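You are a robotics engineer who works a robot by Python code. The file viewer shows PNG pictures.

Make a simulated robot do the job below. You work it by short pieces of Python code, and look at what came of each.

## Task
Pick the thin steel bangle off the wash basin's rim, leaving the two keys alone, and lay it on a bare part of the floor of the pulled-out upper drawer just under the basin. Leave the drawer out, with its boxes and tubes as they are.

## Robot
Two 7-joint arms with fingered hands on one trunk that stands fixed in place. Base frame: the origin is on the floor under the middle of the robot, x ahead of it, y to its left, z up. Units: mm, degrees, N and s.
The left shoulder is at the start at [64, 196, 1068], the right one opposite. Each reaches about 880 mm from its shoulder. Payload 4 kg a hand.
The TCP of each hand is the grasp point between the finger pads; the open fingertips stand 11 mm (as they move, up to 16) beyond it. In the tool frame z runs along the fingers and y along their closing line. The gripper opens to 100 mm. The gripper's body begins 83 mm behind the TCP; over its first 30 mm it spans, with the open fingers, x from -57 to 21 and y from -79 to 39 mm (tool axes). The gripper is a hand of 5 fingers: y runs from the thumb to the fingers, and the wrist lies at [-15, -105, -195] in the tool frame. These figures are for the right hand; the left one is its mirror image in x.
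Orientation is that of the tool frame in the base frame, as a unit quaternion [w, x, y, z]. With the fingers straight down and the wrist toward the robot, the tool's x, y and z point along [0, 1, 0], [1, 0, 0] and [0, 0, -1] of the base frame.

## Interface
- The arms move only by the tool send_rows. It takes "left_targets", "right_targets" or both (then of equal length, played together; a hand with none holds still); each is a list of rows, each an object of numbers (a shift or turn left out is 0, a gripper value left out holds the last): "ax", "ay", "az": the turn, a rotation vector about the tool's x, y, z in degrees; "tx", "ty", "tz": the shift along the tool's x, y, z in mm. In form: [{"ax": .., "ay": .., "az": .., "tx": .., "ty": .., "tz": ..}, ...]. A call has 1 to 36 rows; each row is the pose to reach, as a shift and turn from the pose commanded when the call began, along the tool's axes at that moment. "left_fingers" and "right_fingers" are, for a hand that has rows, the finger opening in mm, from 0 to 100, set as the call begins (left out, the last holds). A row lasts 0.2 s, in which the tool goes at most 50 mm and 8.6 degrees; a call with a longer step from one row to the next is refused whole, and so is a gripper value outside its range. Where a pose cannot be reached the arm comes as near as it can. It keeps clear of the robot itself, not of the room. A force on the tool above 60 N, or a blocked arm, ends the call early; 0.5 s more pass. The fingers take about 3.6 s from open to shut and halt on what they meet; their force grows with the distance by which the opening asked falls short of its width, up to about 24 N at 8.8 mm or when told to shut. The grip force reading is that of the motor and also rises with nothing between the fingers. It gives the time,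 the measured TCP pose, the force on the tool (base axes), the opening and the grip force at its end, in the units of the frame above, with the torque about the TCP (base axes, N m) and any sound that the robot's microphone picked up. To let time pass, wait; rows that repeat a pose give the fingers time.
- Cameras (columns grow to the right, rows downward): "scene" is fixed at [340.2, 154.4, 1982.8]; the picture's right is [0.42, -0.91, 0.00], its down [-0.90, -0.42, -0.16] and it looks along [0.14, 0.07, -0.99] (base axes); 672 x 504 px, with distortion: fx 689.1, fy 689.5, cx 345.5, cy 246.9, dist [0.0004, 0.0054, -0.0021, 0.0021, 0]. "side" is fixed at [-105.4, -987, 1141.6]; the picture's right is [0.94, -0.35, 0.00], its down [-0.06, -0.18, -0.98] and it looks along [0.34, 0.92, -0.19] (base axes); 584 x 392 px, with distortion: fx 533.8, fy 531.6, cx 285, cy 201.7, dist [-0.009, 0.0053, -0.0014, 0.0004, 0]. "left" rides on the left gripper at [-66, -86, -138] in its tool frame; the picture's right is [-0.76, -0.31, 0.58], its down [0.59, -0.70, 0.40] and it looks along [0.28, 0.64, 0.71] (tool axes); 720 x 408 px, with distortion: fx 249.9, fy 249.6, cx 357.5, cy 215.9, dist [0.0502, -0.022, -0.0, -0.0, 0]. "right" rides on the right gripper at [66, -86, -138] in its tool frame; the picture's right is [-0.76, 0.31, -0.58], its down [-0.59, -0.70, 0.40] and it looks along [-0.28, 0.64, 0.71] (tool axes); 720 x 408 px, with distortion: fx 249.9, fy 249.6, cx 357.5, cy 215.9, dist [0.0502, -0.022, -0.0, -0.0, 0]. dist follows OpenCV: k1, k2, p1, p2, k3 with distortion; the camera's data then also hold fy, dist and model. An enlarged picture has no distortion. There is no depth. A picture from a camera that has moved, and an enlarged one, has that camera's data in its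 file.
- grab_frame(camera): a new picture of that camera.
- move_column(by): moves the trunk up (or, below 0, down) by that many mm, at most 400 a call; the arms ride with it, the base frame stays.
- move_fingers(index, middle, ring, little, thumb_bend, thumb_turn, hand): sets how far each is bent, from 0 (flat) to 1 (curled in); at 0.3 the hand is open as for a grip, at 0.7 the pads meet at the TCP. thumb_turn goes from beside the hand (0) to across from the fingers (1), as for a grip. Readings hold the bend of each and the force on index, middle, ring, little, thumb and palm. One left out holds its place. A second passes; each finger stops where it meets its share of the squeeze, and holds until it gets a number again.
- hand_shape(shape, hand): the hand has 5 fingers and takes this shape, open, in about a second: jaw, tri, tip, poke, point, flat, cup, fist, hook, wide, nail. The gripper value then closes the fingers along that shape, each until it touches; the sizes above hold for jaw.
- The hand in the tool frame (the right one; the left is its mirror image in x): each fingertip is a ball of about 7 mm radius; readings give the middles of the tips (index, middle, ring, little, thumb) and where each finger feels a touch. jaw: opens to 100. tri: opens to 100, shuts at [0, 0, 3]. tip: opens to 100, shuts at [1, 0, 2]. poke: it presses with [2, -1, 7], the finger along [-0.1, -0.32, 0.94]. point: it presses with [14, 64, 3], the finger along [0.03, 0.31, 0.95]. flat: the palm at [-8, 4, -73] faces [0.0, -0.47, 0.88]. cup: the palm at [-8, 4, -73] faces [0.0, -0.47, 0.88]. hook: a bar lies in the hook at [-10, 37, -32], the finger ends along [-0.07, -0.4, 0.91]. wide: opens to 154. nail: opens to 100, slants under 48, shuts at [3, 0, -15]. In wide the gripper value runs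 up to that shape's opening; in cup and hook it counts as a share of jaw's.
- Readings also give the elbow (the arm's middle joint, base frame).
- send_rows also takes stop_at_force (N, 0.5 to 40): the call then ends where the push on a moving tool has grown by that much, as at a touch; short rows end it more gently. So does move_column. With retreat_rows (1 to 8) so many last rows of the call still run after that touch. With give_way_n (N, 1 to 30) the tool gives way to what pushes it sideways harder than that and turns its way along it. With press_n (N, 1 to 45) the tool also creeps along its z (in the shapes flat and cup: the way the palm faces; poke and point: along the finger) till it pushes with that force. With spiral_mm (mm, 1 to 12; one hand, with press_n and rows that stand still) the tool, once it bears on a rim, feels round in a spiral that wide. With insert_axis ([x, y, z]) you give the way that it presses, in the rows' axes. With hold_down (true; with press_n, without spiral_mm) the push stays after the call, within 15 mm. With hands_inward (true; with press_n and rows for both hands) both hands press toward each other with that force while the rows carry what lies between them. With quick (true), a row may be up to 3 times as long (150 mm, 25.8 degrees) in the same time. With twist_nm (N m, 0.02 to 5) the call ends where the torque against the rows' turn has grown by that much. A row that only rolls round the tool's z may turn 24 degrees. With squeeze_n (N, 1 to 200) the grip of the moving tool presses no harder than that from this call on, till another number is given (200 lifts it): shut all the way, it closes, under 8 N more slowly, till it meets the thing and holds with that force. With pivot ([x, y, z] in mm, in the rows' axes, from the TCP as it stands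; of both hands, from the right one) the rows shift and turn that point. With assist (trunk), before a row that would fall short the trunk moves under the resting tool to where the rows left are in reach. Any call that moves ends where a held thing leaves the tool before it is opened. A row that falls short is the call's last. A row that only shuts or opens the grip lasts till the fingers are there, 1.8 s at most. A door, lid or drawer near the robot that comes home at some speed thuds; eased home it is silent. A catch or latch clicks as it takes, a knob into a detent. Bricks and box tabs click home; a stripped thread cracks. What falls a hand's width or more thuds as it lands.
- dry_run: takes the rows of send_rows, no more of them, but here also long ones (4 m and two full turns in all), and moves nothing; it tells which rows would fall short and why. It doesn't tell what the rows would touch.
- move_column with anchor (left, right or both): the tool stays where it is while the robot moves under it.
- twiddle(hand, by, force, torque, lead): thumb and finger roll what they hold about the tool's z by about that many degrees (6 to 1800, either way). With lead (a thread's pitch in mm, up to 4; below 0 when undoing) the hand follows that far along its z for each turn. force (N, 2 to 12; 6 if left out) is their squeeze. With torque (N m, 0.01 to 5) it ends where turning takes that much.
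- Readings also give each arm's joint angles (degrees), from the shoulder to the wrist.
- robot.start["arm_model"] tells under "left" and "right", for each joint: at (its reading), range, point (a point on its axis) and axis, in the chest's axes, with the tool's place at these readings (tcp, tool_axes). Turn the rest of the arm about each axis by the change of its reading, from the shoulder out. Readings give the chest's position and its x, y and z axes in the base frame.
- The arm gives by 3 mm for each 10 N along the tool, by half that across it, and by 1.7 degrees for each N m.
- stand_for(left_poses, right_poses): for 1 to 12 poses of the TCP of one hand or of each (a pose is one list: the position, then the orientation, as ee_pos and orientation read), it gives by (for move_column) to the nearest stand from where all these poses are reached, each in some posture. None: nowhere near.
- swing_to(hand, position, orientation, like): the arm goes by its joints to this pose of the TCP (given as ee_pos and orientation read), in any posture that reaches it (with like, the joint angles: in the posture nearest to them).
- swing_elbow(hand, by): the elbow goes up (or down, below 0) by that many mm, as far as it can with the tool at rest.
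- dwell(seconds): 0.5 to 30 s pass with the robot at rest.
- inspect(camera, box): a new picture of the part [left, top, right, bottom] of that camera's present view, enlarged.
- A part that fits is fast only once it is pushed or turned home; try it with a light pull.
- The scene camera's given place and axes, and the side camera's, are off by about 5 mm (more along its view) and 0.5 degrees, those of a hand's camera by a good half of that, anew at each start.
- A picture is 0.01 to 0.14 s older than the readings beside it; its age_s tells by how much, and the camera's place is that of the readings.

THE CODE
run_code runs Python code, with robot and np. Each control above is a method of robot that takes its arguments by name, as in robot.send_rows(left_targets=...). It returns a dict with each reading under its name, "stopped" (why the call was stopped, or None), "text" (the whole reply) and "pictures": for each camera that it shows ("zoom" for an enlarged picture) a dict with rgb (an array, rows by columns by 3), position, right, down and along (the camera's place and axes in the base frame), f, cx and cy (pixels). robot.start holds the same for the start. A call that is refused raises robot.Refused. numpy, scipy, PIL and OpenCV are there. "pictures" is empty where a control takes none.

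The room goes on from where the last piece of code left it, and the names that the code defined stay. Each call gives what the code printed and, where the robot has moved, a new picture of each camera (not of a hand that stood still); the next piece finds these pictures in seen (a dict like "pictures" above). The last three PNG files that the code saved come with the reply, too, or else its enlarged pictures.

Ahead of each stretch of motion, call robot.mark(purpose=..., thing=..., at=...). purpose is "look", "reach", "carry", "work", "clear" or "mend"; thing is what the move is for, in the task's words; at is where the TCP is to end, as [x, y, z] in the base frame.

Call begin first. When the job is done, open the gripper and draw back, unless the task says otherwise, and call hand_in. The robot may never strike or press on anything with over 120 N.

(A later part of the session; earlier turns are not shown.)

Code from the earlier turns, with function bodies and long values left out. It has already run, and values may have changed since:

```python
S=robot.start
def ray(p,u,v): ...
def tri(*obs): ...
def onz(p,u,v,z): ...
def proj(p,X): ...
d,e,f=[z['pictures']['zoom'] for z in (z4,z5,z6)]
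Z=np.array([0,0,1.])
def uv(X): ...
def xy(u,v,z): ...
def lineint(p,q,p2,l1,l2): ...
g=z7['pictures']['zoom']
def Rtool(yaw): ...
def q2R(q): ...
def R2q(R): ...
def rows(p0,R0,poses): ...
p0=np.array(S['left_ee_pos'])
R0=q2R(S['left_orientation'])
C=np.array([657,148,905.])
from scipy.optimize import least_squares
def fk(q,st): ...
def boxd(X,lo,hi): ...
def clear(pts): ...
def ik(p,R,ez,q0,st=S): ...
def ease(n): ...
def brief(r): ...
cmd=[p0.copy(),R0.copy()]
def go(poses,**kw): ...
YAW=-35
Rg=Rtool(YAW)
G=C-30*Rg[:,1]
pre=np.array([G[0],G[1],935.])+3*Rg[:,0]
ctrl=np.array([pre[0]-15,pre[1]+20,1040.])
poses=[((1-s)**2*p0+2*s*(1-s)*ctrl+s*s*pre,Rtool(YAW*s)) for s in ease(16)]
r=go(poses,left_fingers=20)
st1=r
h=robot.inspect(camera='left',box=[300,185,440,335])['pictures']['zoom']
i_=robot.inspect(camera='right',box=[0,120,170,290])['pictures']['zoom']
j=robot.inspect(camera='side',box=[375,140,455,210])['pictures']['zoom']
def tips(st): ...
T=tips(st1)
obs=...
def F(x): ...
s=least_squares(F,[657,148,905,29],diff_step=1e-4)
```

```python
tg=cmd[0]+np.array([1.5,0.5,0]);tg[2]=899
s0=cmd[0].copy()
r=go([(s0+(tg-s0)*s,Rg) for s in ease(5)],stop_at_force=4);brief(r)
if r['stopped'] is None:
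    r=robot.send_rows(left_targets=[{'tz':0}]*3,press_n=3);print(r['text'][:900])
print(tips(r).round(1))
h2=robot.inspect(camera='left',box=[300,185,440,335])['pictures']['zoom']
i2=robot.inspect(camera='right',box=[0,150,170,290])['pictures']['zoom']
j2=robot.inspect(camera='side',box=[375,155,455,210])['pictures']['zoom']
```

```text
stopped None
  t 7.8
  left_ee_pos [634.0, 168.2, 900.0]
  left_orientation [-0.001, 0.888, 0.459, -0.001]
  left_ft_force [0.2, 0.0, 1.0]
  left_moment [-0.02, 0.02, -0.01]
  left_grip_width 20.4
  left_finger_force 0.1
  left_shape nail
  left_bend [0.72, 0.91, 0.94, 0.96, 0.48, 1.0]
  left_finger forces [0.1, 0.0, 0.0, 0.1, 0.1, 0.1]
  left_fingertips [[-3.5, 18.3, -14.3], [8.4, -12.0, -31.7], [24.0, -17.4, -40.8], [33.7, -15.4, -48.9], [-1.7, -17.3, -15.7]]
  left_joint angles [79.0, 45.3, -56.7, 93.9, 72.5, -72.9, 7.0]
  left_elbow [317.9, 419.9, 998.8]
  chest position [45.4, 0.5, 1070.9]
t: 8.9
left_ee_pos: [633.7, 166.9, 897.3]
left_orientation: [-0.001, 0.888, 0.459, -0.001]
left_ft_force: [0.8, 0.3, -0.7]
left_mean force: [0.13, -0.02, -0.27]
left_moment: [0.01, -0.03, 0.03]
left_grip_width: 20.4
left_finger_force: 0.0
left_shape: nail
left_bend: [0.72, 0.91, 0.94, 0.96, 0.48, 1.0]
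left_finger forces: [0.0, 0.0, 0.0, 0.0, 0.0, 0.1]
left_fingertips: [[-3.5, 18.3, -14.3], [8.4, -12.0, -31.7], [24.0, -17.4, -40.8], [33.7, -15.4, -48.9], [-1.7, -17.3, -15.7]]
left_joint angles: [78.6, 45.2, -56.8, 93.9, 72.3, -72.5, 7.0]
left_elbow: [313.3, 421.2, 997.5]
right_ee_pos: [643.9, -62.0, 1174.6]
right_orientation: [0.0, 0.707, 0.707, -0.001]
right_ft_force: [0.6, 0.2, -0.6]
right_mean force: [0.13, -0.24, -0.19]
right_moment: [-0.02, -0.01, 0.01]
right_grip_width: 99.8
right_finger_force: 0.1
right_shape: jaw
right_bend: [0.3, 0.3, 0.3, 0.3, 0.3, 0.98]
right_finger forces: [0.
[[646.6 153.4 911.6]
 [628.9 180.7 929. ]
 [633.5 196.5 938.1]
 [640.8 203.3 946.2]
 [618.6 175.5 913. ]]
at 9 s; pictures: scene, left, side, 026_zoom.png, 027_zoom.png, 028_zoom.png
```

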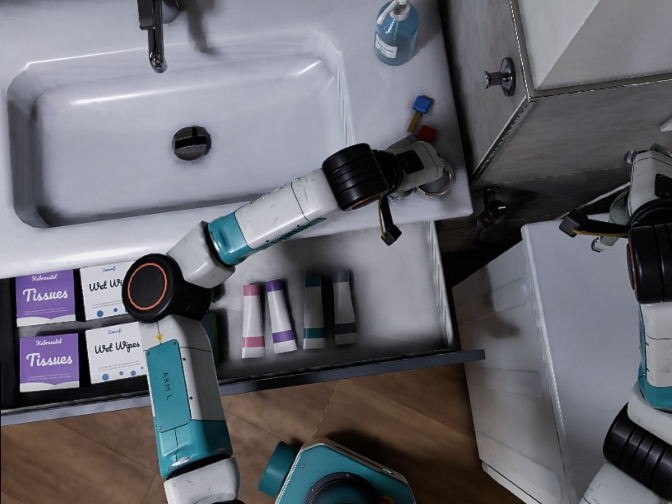

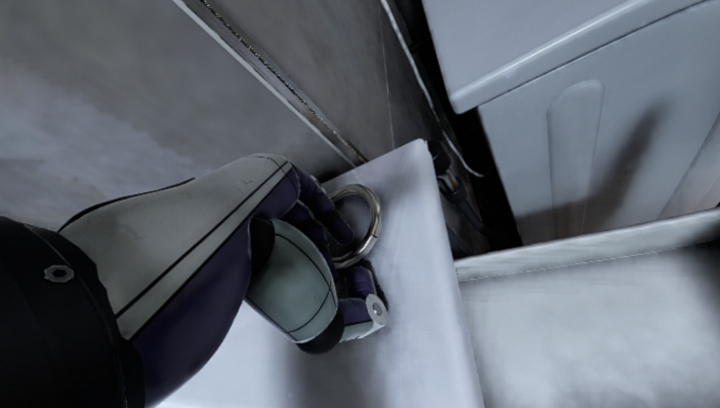

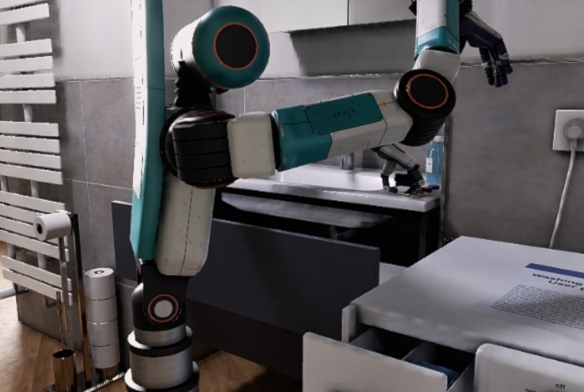

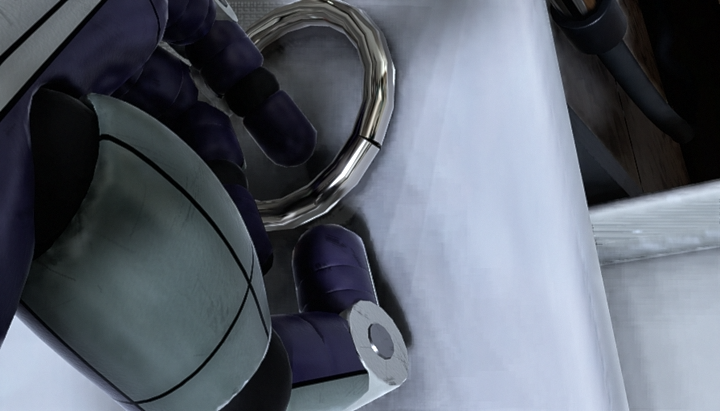

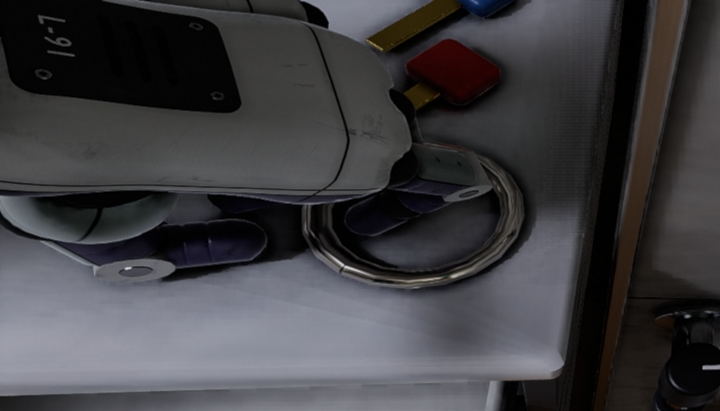

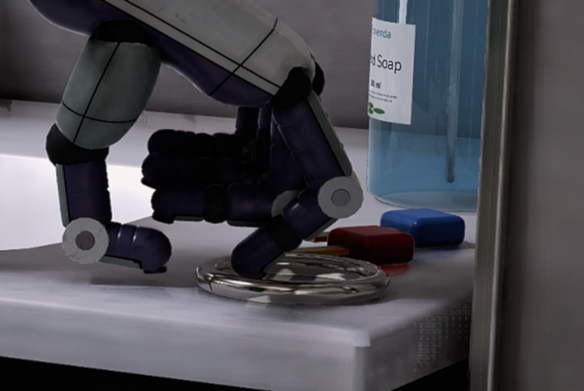

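```python
r=robot.send_rows(left_targets=[{'tz':1.0,'ty':0.5}]+[{'tz':1.5,'ty':1.0}]*6,press_n=3);brief(r)
if r['left_ft_force'][2]>1.5 or max(r['left_finger forces'])>1:
    r=robot.send_rows(left_targets=[{'tz':0}]*6,press_n=3,left_fingers=0,squeeze_n=6);brief(r)
print(tips(r).round(1))
h2=robot.inspect(camera='left',box=[300,175,440,325])['pictures']['zoom']
i2=robot.inspect(camera='right',box=[0,150,170,290])['pictures']['zoom']
j2=robot.inspect(camera='side',box=[375,155,455,210])['pictures']['zoom']
```

```text
stopped None
  t 10.4
  left_ee_pos [635.9, 167.8, 893.0]
  left_orientation [0.001, 0.888, 0.46, 0.0]
  left_ft_force [-0.1, 1.4, 3.2]
  left_mean force [0.72, 0.53, 3.06]
  left_moment [-0.08, 0.0, 0.03]
  left_grip_width 20.2
  left_finger_force 0.1
  left_shape nail
  left_bend [0.73, 0.91, 0.94, 0.96, 0.48, 1.0]
  left_finger forces [3.1, 0.0, 0.0, 0.0, 0.0, 0.1]
  left_fingertips [[-3.1, 16.6, -14.8], [8.4, -12.0, -31.7], [24.0, -17.4, -40.8], [33.7, -15.4, -48.9], [-1.7, -17.3, -15.7]]
  left_touch [[-6.1, 15.2, -6.4], None, None, None, None]
  left_joint angles [78.3, 45.2, -56.8, 93.8, 72.0, -72.1, 7.0]
  left_elbow [313.9, 421.0, 991.4]
  right_mean force [-0.12, -0.01, -0.12]
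  chest position [45.2, 0.5, 1070.9]
stopped None
  t 12.8
  left_ee_pos [634.0, 167.0, 891.7]
  left_orientation [0.0, 0.888, 0.46, 0.0]
  left_ft_force [-0.7, 0.1, 2.8]
  left_mean force [-0.17, 0.53, 2.46]
  left_moment [-0.03, -0.01, 0.01]
  left_grip_width 3.4
  left_finger_force 5.7
  left_shape nail
  left_bend [0.77, 1.0, 1.0, 1.0, 0.47, 1.0]
  left_finger forces [8.0, 0.0, 0.0, 0.0, 7.3, 0.0]
  left_fingertips [[-4.5, 7.6, -16.1], [7.9, -16.1, -47.5], [23.8, -19.1, -52.9], [32.5, -17.0, -62.5], [-2.1, -10.7, -16.3]]
  left_touch [[-4.6, 3.5, -13.7], None, None, None, [-1.5, -5.4, -13.1]]
  left_joint angles [78.1, 45.2, -56.9, 93.8, 71.9, -72.0, 7.0]
  left_elbow [313.9, 421.0, 991.4]
  right_mean force [0.05, 0.02, 0.05]
  chest position [45.1, 0.5, 1070.9]
[[637.6 158.9 907.8]
 [625.4 182.7 939.2]
 [632.1 197.5 944.6]
 [638.9 203.4 954.2]
 [624.  171.5 908. ]]
at 13 s; pictures: scene, left, side, 032_zoom.png, 033_zoom.png, 034_zoom.png
```

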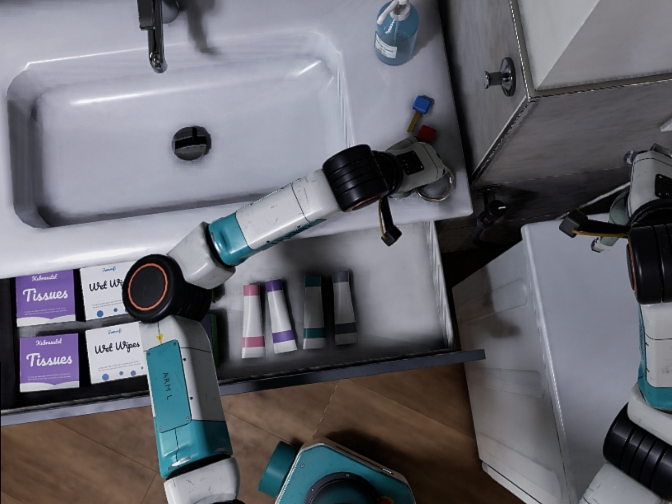

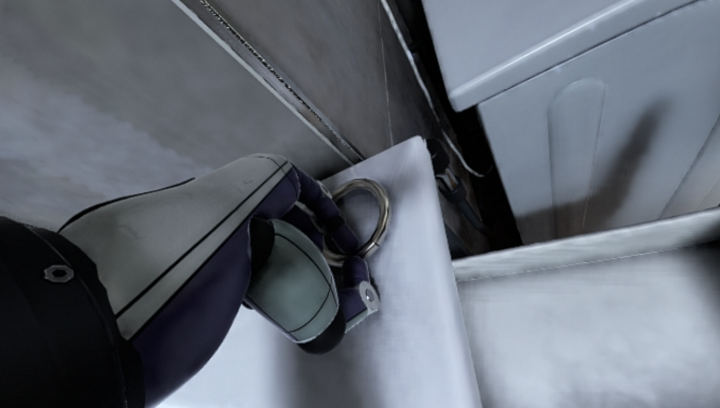

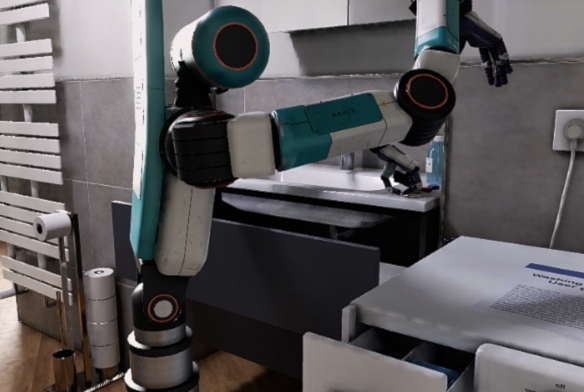

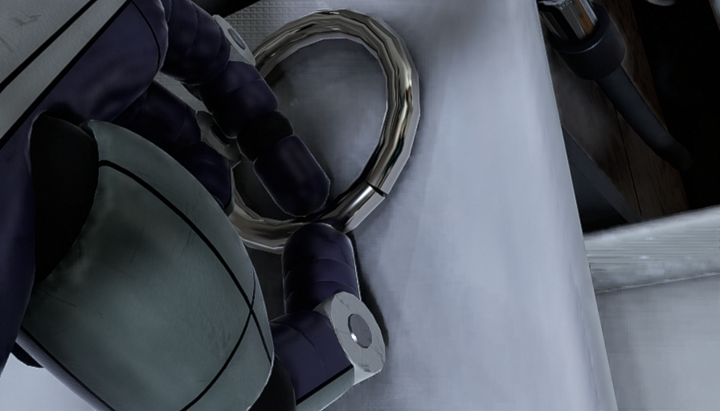

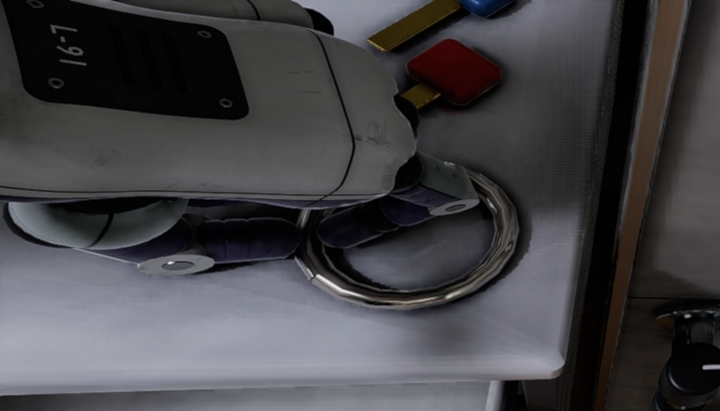

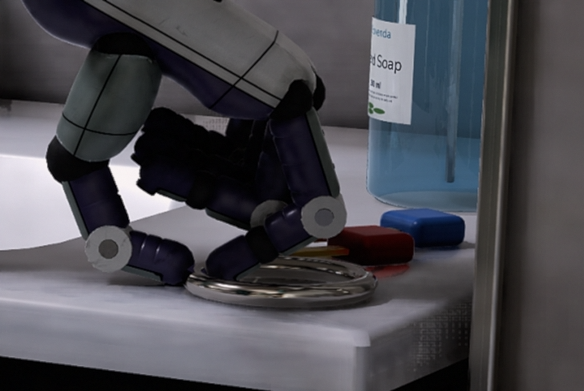

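```python
stg=r
robot.mark(purpose='carry',thing='steel bangle',at=[float(x) for x in xy(470,-132,615)])
cmd=[np.array([635.,167.5,891.]),Rg]
s0=cmd[0].copy()
r=go([(s0+Z*dz,Rg) for dz in (4,11,19,27,35)]);brief(r)
h3=robot.inspect(camera='left',box=[300,175,440,325])['pictures']['zoom']
i3=robot.inspect(camera='right',box=[0,150,170,290])['pictures']['zoom']
j3=robot.inspect(camera='side',box=[375,150,455,205])['pictures']['zoom']
```

```text
stopped None
  t 14.1
  left_ee_pos [635.4, 167.9, 926.9]
  left_orientation [-0.001, 0.888, 0.459, -0.001]
  left_ft_force [-0.2, 0.4, 0.1]
  left_moment [-0.02, 0.0, -0.02]
  left_grip_width 3.1
  left_finger_force 5.4
  left_shape nail
  left_bend [0.77, 1.0, 1.0, 1.0, 0.47, 1.0]
  left_finger forces [5.1, 0.0, 0.0, 0.0, 5.2, 0.0]
  left_fingertips [[-4.6, 9.9, -16.3], [7.9, -16.5, -48.5], [23.6, -18.2, -54.8], [32.7, -17.2, -61.8], [-1.9, -9.5, -14.9]]
  left_touch [[-4.0, 3.8, -15.3], None, None, None, [-1.2, -4.5, -13.8]]
  left_joint angles [81.5, 44.4, -55.6, 93.0, 73.7, -75.8, 7.0]
  left_elbow [319.4, 419.4, 1010.9]
  chest position [45.3, 0.5, 1070.9]
at 14 s; pictures: scene, left, side, 037_zoom.png, 038_zoom.png, 039_zoom.png
```

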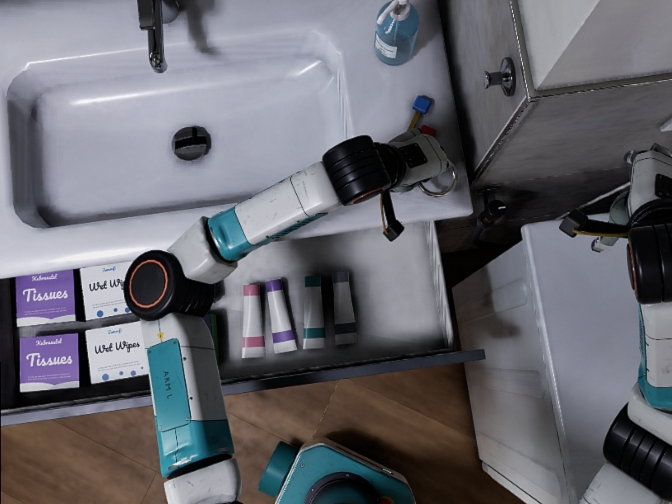

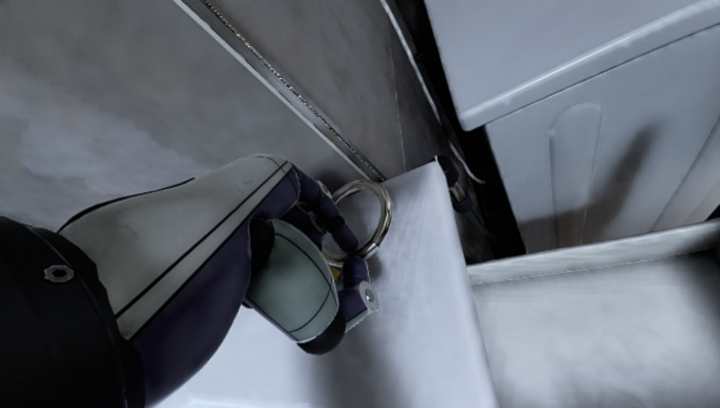

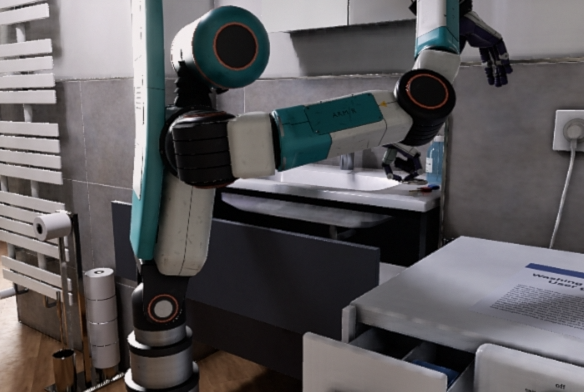

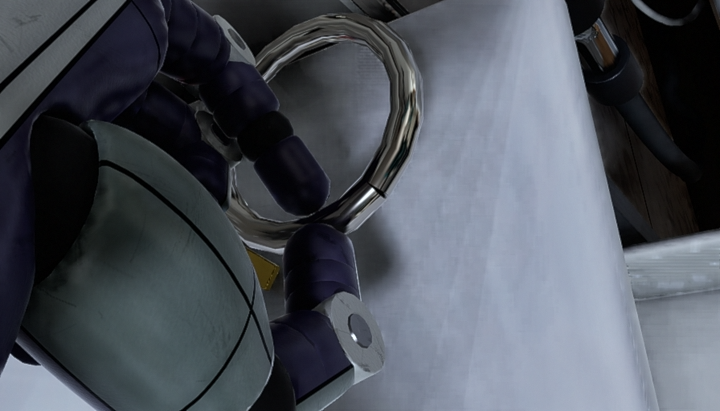

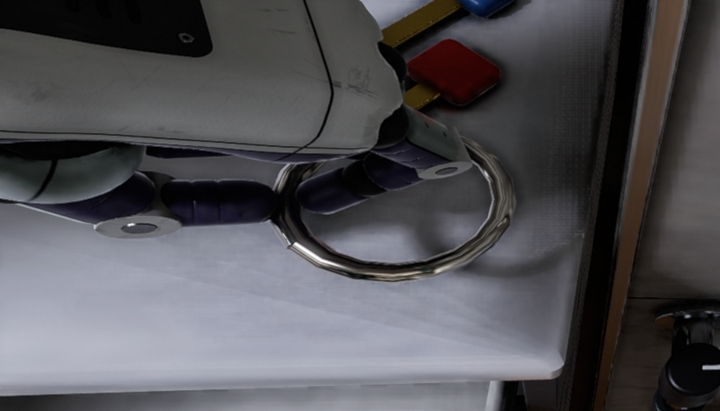

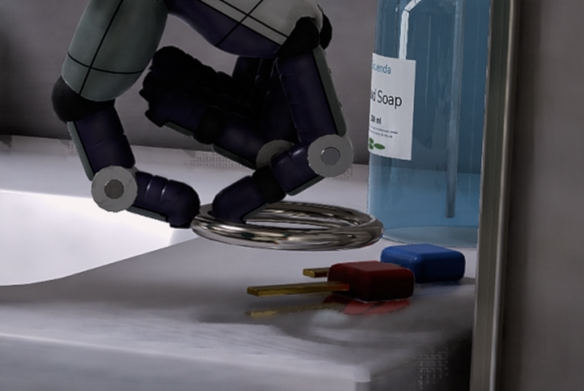

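```python
YP=-52;Rp=Rtool(YP)
B=[cmd[0].copy(),xy(480,-140,945),xy(470,-135,940),xy(470,-135,760)]
ss=np.linspace(0,1,400)
curve=np.array([(1-s)**3*B[0]+3*s*(1-s)**2*B[1]+3*s*s*(1-s)*B[2]+s**3*B[3] for s in ss])
L=np.r_[0,np.cumsum(np.linalg.norm(np.diff(curve,axis=0),axis=1))];L/=L[-1]
poses=[]
for s in ease(18):
    k=min(1,s/0.55);k=k*k*(3-2*k)
    poses.append((np.array([np.interp(s,L,curve[:,m]) for m in range(3)]),Rtool(YAW+(YP-YAW)*k)))
r=go(poses);brief(r)
pts=fk(r['left_joint angles'],r)[0];print(uv(r['left_ee_pos']),'elbow',uv(pts[3]),'wrist',uv(pts[5]),clear(pts))
h4=robot.inspect(camera='left',box=[200,120,620,408])['pictures']['zoom']
i4=robot.inspect(camera='scene',box=[230,180,490,400])['pictures']['zoom']
j4=robot.inspect(camera='side',box=[250,130,470,290])['pictures']['zoom']
```

```text
stopped None
  t 18.0
  left_ee_pos [468.3, 140.7, 760.9]
  left_orientation [0.001, 0.946, 0.325, 0.001]
  left_ft_force [0.6, 0.5, -1.0]
  left_moment [0.0, 0.01, 0.01]
  left_grip_width 3.1
  left_finger_force 6.1
  left_shape nail
  left_bend [0.77, 1.0, 1.0, 1.0, 0.47, 1.0]
  left_finger forces [4.8, 0.0, 0.1, 0.0, 5.1, 0.0]
  left_fingertips [[-4.6, 9.9, -16.3], [7.9, -16.5, -48.5], [23.6, -18.2, -54.8], [32.7, -17.2, -61.8], [-2.6, -9.9, -14.3]]
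  left_touch [[-5.2, 3.6, -15.8], None, None, None, [-1.9, -4.0, -14.7]]
  left_joint angles [55.2, 59.9, -59.4, 122.8, 65.3, -57.0, 5.1]
  left_elbow [217.4, 480.3, 943.2]
  chest position [45.3, 0.5, 1070.6]
[ 470.6 -133.   760.9] elbow [440.9 288.6 945.5] wrist [475.  -27.7 955.9] (139, 102)
at 18 s; pictures: scene, left, side, 042_zoom.png, 043_zoom.png, 044_zoom.png
```

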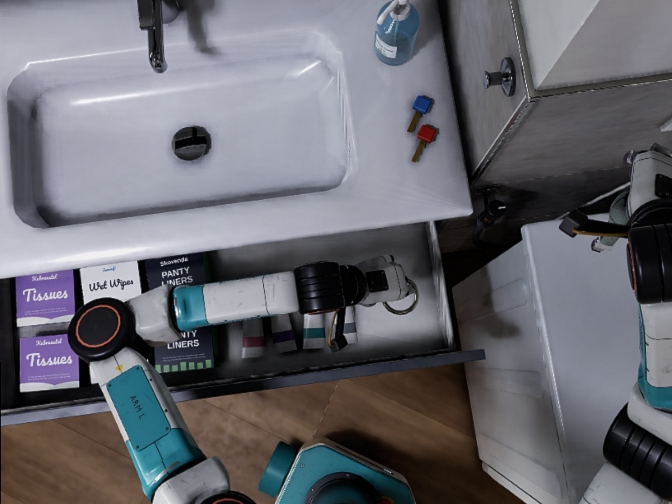

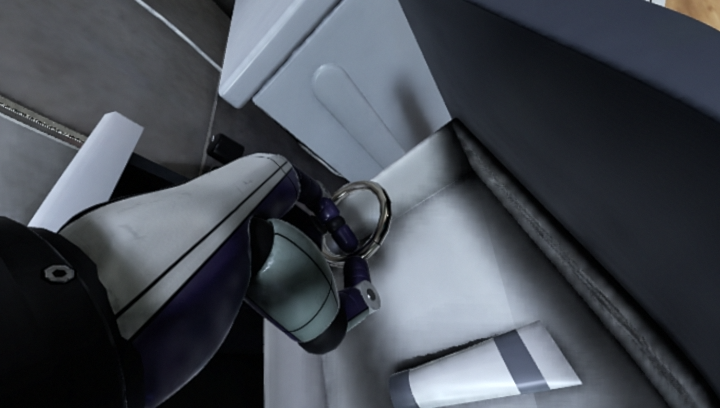

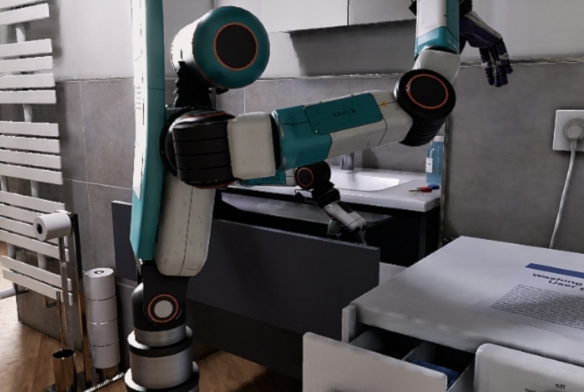

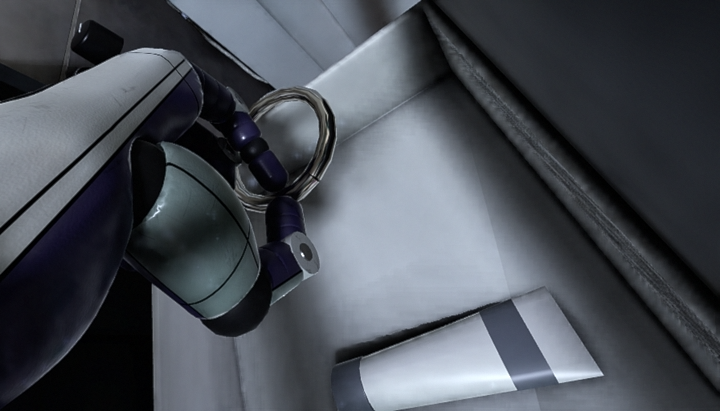

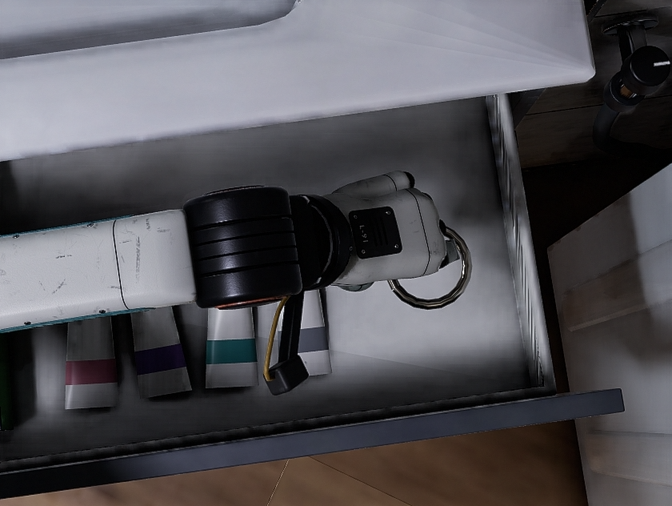

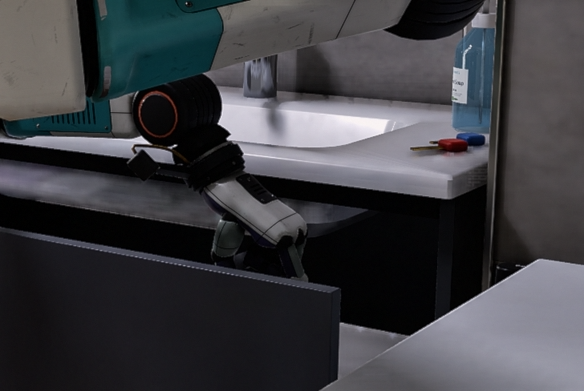

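```python
for k,o in {'floor corner':[(h4,452,71),(e,577,139)],'wall top corner':[(h4,422,3),(e,634,103)],'greyL':[(h4,603,375),(e,457,310),(d,181,374)],'greyR':[(h4,544,288),(e,468,272),(d,232,370)],'band R':[(h4,479,312),(e,415,249),(d,227,318)],'cap R':[(h4,360,358),(e,319,211),(d,214,220),(g,11,266)]}.items():
    X=tri(*o);print(k,uv(X[0]),X[1])
print([uv(lineint(e,q,h4,(452,71),(336,147))) for q in [(283,77),(430,108),(577,139)]])
print('ring',uv(onz(i4,428,265,772)))
print('front top edge',[uv(lineint(seen['left'],q,i4,(0,471),(620,389))) for q in [(470,0),(718,125)]])
print('cam',uv(onz(i4,280,394,900)))
# swivel angle history
def swivel(q,st):
    pts=fk(q,st)[0];n=pts[5]-pts[1];n/=np.linalg.norm(n);el=pts[3]-pts[1];el-=n*(el@n);dn=-Z+n*n[2];dn/=np.linalg.norm(dn)
    return np.degrees(np.arccos(el@dn/np.linalg.norm(el))).round(1)
print([swivel(s_['left_joint angles'],s_) for s_ in (S,st1,stg,r)])
for zt in (650,615):
  for ez in (860,880,900,920):
    q,er=ik(xy(474,-138,zt),Rp,ez,r['left_joint angles']);pts=fk(q,S)[0];print(zt,ez,q.round(0),swivel(q,S),uv(pts[3]),clear(pts))
```

```text
floor corner [ 362.7 -247.8  623.8] [1.6, 1.6]
wall top corner [ 358.1 -261.7  695.1] [0.6, 0.6]
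greyL [394.6 -38.1 622.6] [0.4, 3.2, 2.9]
greyR [394.  -81.2 611.2] [2.3, 2.9, 5.0]
band R [434.4 -81.2 624.7] [0.7, 2.5, 2.9]
cap R [513.4 -79.9 639.3] [1.3, 3.5, 1.8, 3.1]
[array([ 603.1, -244.6,  618.6]), array([ 463.8, -244.9,  624.4]), array([ 365.2, -245.1,  628.5])]
ring [ 461.5 -161.4  772. ]
front top edge [array([ 350.6, -168.6,  833.7]), array([351. , -78.4, 834.1])]
cam [378.6 -37.9 900. ]
[np.float64(43.3), np.float64(65.9), np.float64(67.1), np.float64(76.9)]
650 860 [ 34.  50. -47. 112.  55. -54.  -7.] 66.7 [394.1 274.7 860. ] (47, 90)
650 880 [ 39.  52. -55. 112.  56. -50.  -4.] 72.3 [409.2 276.8 880. ] (70, 90)
650 900 [ 46.  55. -63. 112.  57. -46.  -0.] 77.8 [423.2 276.7 900. ] (94, 90)
650 920 [ 53.  56. -72. 112.  57. -42.   4.] 83.2 [436.1 274.6 920. ] (117, 90)
615 860 [ 35.  50. -53. 107.  55. -48.  -7.] 70.3 [396.1 271.5 860. ] (49, 105)
615 880 [ 41.  52. -62. 107.  55. -44.  -3.] 76.3 [412.3 271.5 880. ] (73, 105)
615 900 [ 48.  54. -71. 107.  55. -40.   1.] 82.1 [427.3 269.1 900. ] (97, 101)
615 920 [ 55.  55. -81. 107.  55. -36.   5.] 87.8 [441.1 264.5 920. ] (119, 93)
at 18 s; pictures: none, as the robot has not moved
```

```python
r=robot.swing_elbow(hand='left',by=40);print(r['stopped'],r['left_elbow'],r['left_ee_pos'])
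s0=cmd[0].copy();tg=xy(476,-141,635)
r=go([(s0+(tg-s0)*s,Rp) for s in ease(10)]);brief(r)
pts=fk(r['left_joint angles'],r)[0];print(uv(r['left_ee_pos']),'elbow',uv(pts[3]),'wrist',uv(pts[5]),clear(pts))
h5=robot.inspect(camera='left',box=[200,80,660,408])['pictures']['zoom']
i5=robot.inspect(camera='scene',box=[40,180,490,440])['pictures']['zoom']
j5=robot.inspect(camera='right',box=[0,270,200,408])['pictures']['zoom']
```

```text
None [229.6, 487.7, 990.0] [468.2, 140.6, 761.0]
stopped None
  t 21.2
  left_ee_pos [476.8, 136.6, 634.5]
  left_orientation [0.001, 0.946, 0.325, 0.001]
  left_ft_force [-0.2, -0.1, -0.8]
  left_moment [0.03, -0.02, 0.02]
  left_grip_width 3.1
  left_finger_force 5.7
  left_shape nail
  left_bend [0.77, 1.0, 1.0, 1.0, 0.47, 1.0]
  left_finger forces [4.8, 0.0, 0.0, 0.0, 4.9, 0.1]
  left_fingertips [[-4.6, 9.9, -16.3], [7.9, -16.5, -48.5], [23.6, -18.2, -54.8], [32.7, -17.2, -61.8], [-2.6, -9.9, -14.3]]
  left_touch [[-5.4, 3.6, -15.1], None, None, None, [-2.2, -3.2, -13.3]]
  left_joint angles [60.5, 56.1, -84.2, 109.4, 56.1, -36.3, 7.4]
  left_elbow [235.9, 463.4, 934.3]
  chest position [45.0, 0.0, 1069.6]
[ 475.5 -141.   634.5] elbow [448.9 264.1 935.9] wrist [480.  -34.3 829.7] (127, 87)
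at 21 s; pictures: scene, left, side, 048_zoom.png, 049_zoom.png, 050_zoom.png
```

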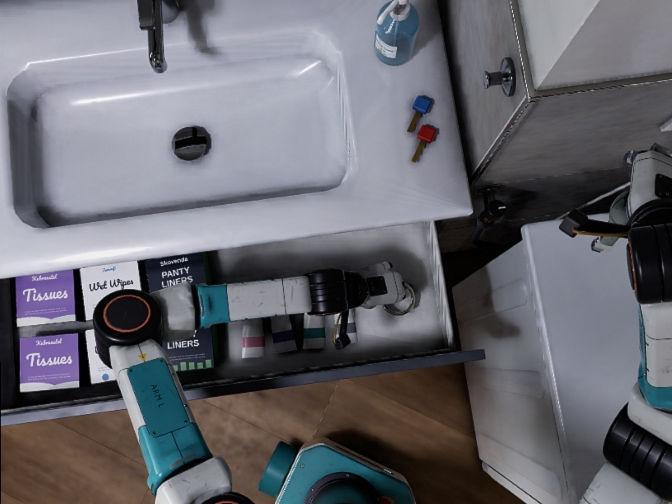

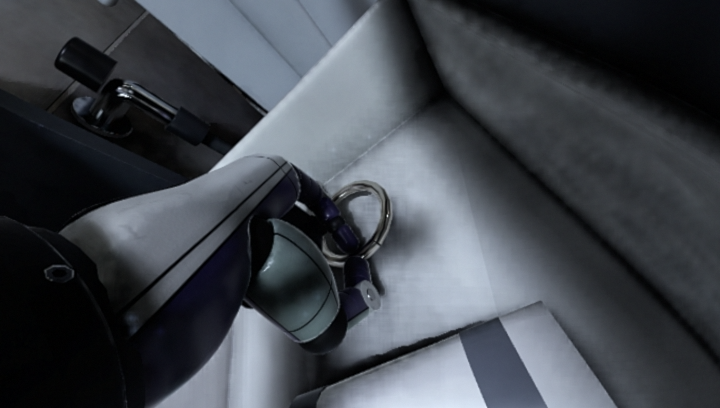

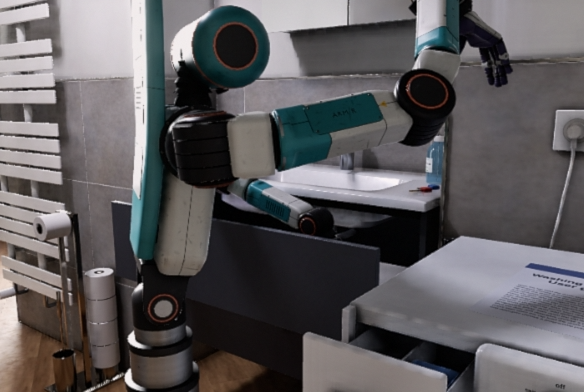

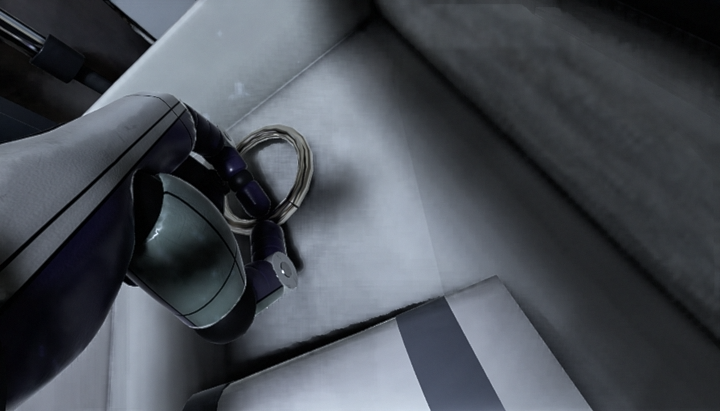

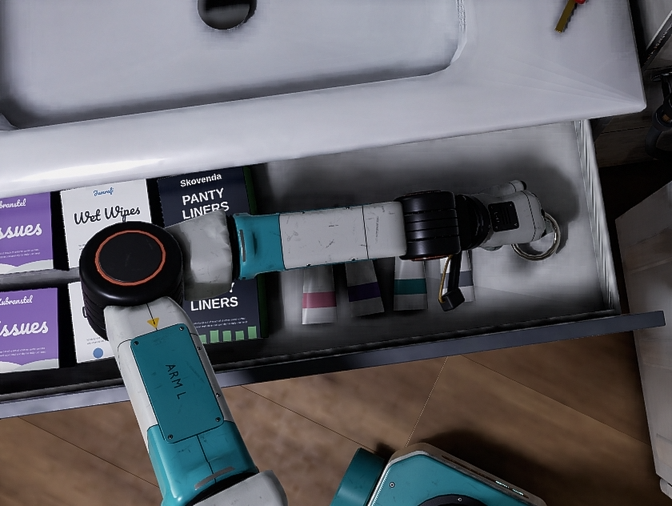

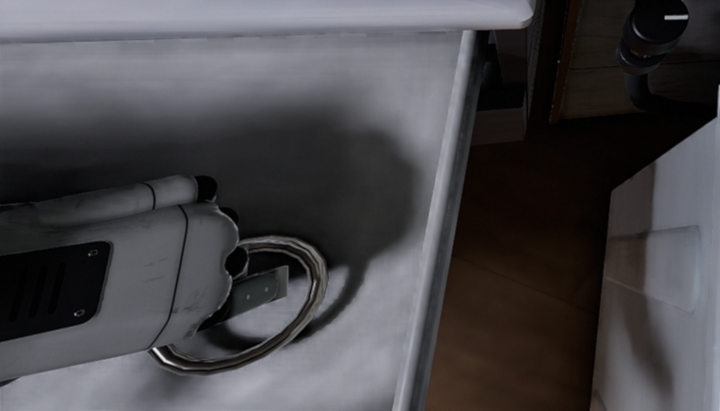

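```python
for k,o in {'floor corner':[(h4,452,71),(h5,378,16),(e,577,139)],'greyR':[(h4,544,288),(h5,497,276)]}.items():
    X=tri(*o);print(k,uv(X[0]),X[1])
s0=cmd[0].copy()
r=go([(s0-Z*dz,Rp) for dz in [4,8,11,13.5,16,18,20,22,24,26,28,30,32,34]],stop_at_force=2.5);brief(r)
h6=robot.inspect(camera='left',box=[300,175,440,325])['pictures']['zoom']
j6=robot.inspect(camera='right',box=[0,300,160,408])['pictures']['zoom']
```

```text
floor corner [ 362.7 -248.3  622.7] [1.8, 0.4, 1.4]
greyR [395.6 -79.8 648.2] [0.7, 0.7]
stopped stopped in row 8 (left hand): the force on the tool changed by as much as was asked; the commanded pose now lies on the row's line, as far along as the tool got
  t 23.3
  left_ee_pos [478.1, 136.7, 616.7]
  left_orientation [0.001, 0.946, 0.325, 0.001]
  left_ft_force [-1.1, -0.9, -0.1]
  left_moment [0.02, -0.04, -0.02]
  left_grip_width 3.1
  left_finger_force 6.4
  left_shape nail
  left_bend [0.77, 1.0, 1.0, 1.0, 0.47, 1.0]
  left_finger forces [4.9, 0.0, 0.0, 0.0, 5.0, 0.0]
  left_fingertips [[-4.6, 9.9, -16.3], [7.9, -16.5, -48.5], [23.6, -18.2, -54.8], [32.7, -17.2, -61.8], [-2.6, -9.9, -14.3]]
  left_touch [[-4.6, 4.0, -14.6], None, None, None, [-2.4, -5.5, -14.5]]
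  left_joint angles [58.9, 54.7, -84.5, 106.8, 55.2, -34.5, 6.7]
  left_elbow [241.3, 458.0, 928.3]
  chest position [44.9, 0.0, 1069.6]
at 23 s; pictures: scene, left, side, 053_zoom.png, 054_zoom.png
```

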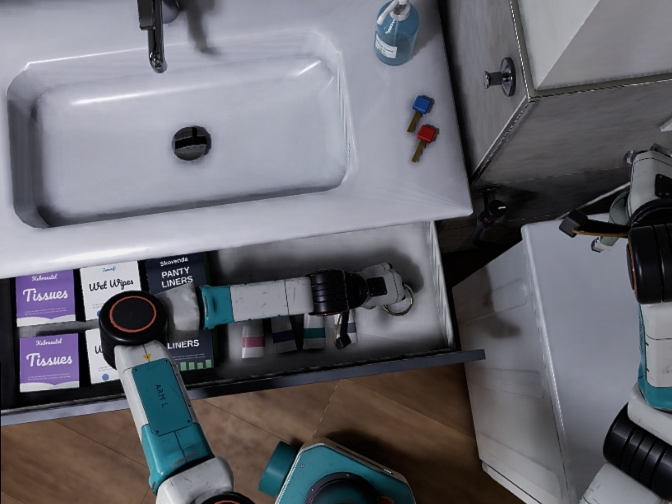

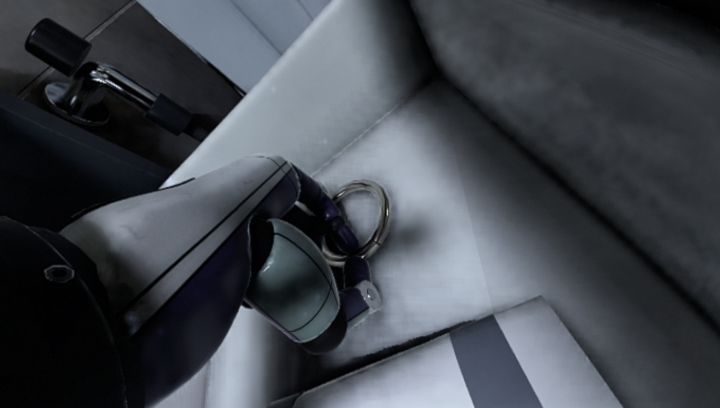

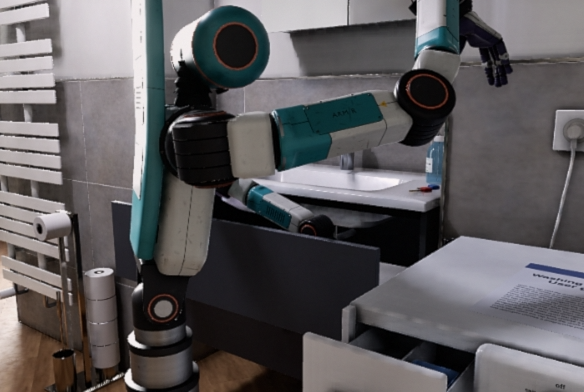

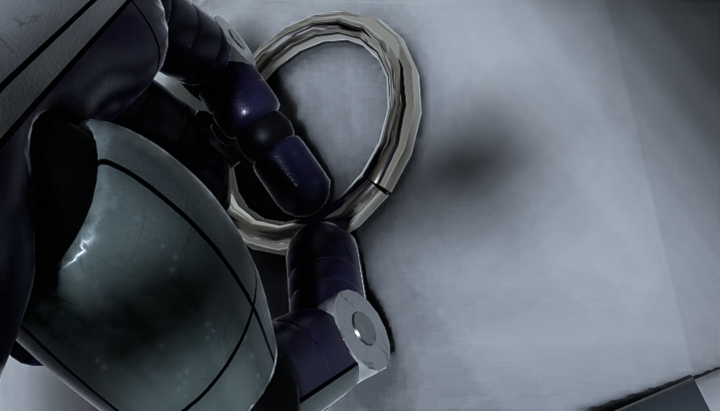

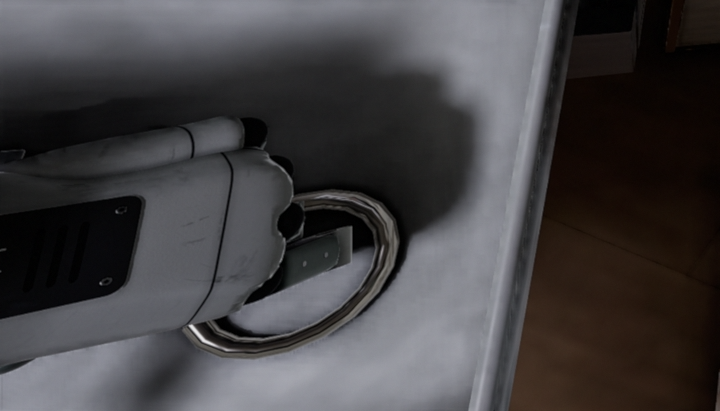

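```python
end=xy(470,-70,980)
robot.mark(purpose='clear',thing='steel bangle',at=[float(x) for x in end])
cmd=[np.array([s0[0],s0[1],616.7]),Rp];s1=cmd[0].copy()
r=go([(s1+Z*dz,Rp) for dz in [0,0,0.5,1]],left_fingers=17);brief(r)
if r['left_grip_width']>12 and r['stopped'] is None:
    r=go([(s1+Z*dz,Rp) for dz in [4,10,20,32,45]]);brief(r)
h7=robot.inspect(camera='left',box=[280,160,480,340])['pictures']['zoom']
j7=robot.inspect(camera='right',box=[0,300,160,408])['pictures']['zoom']
```

```text
stopped None
  t 25.4
  left_ee_pos [478.0, 135.6, 618.5]
  left_orientation [0.002, 0.946, 0.324, 0.002]
  left_ft_force [0.2, -1.3, 3.9]
  left_moment [-0.04, 0.01, -0.02]
  left_grip_width 18.9
  left_finger_force 0.1
  left_shape nail
  left_bend [0.72, 0.91, 0.94, 0.96, 0.48, 1.0]
  left_finger forces [3.2, 0.1, 0.1, 0.0, 0.0, 0.0]
  left_fingertips [[-2.9, 16.8, -13.7], [7.9, -12.5, -33.2], [23.2, -16.4, -40.3], [32.1, -16.7, -49.6], [-1.9, -16.3, -14.9]]
  left_touch [[-5.8, 16.5, -5.1], None, None, None, None]
  left_joint angles [58.9, 54.9, -84.4, 107.0, 55.2, -34.4, 6.6]
  left_elbow [236.7, 457.2, 928.3]
  chest position [44.7, -0.1, 1069.7]
stopped None
  t 26.9
  left_ee_pos [476.5, 138.0, 661.0]
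  left_orientation [0.0, 0.945, 0.326, 0.001]
  left_ft_force [0.5, 0.4, 0.2]
  left_moment [-0.03, -0.01, 0.0]
  left_grip_width 16.9
  left_finger_force 0.0
  left_shape nail
  left_bend [0.73, 0.91, 0.94, 0.96, 0.48, 1.0]
  left_finger forces [0.0, 0.0, 0.1, 0.0, 0.0, 0.0]
  left_fingertips [[-2.4, 15.3, -13.6], [9.5, -12.2, -32.5], [23.2, -16.4, -40.3], [32.1, -16.7, -49.6], [-1.9, -16.3, -14.9]]
  left_joint angles [61.9, 57.7, -82.4, 112.6, 57.7, -39.2, 7.7]
  left_elbow [232.4, 468.8, 945.7]
  chest position [44.9, 0.0, 1069.6]
at 27 s; pictures: scene, left, side, 058_zoom.png, 059_zoom.png
```

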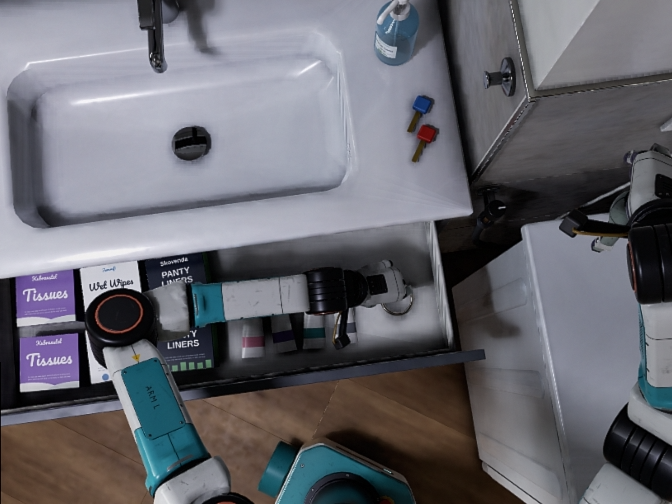

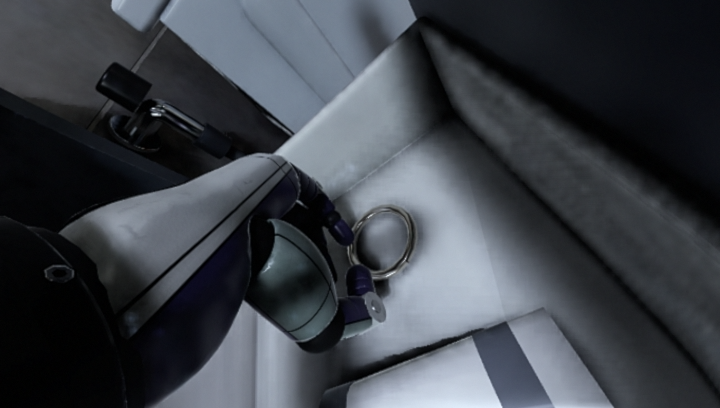

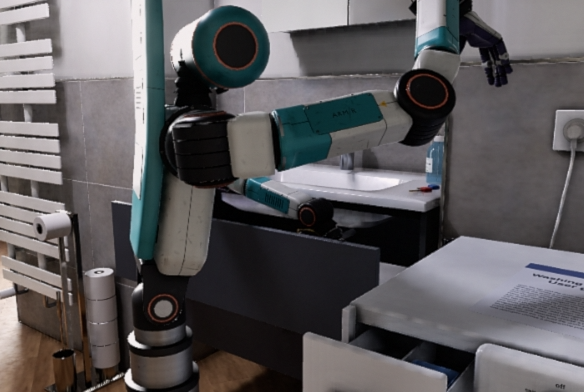

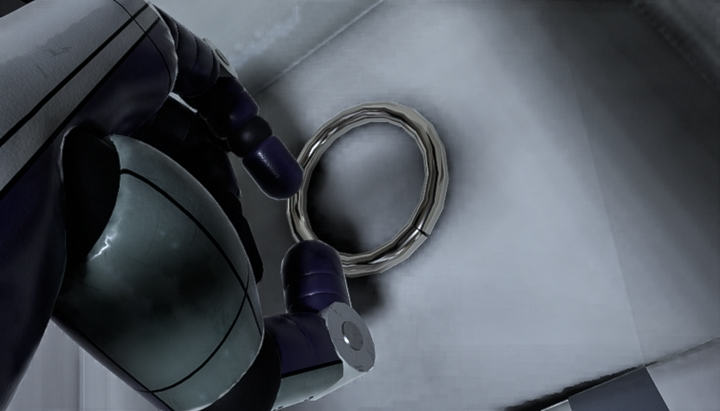

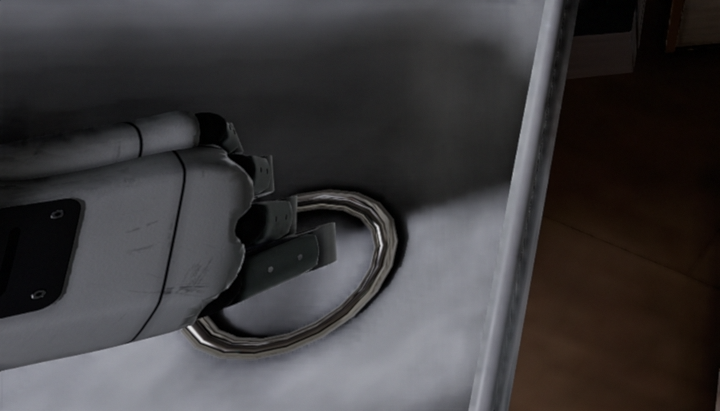

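```python
s1=cmd[0].copy();ctrl=xy(474,-135,860)
poses=[((1-s)**2*s1+2*s*(1-s)*ctrl+s*s*end,Rp) for s in ease(15)]
dr=robot.dry_run(left_targets=rows(cmd[0],cmd[1],poses));print(dr['text'][:200])
if 'every row is in reach' in dr['text']:
    r=go(poses,left_fingers=100);brief(r)
k1=robot.inspect(camera='scene',box=[380,80,492,220])['pictures']['zoom']
k2=robot.inspect(camera='scene',box=[290,190,510,400])['pictures']['zoom']
k3=robot.inspect(camera='right',box=[0,250,240,408])['pictures']['zoom']
```

```text
every row is in reach
left fingertips at the last pose, as now bent (base frame): [[442.0, 179.0, 993.0], [434.0, 209.0, 1012.0], [442.0, 221.0, 1020.0], [450.0, 226.0, 1028.0], [423.0, 205.0, 994.0]]
stopped None
  t 30.3
  left_ee_pos [434.5, 192.4, 980.4]
  left_orientation [0.0, 0.945, 0.326, 0.001]
  left_ft_force [-0.9, -0.2, -0.5]
  left_moment [-0.03, 0.02, -0.01]
  left_grip_width 99.9
  left_finger_force 0.0
  left_shape nail
  left_bend [0.31, 0.91, 0.94, 0.96, 0.27, 0.98]
  left_finger forces [0.0, 0.0, 0.0, 0.1, 0.1, 0.1]
  left_fingertips [[-1.2, 54.8, 0.1], [9.5, -10.7, -32.3], [23.2, -16.4, -40.3], [32.1, -16.7, -49.6], [-0.2, -57.8, 3.1]]
  left_joint angles [92.6, 73.2, -62.2, 128.0, 99.8, -71.4, 4.2]
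  left_elbow [190.1, 516.4, 1068.3]
  chest position [45.2, 0.1, 1071.0]
at 30 s; pictures: scene, left, side, 063_zoom.png, 064_zoom.png, 065_zoom.png
```

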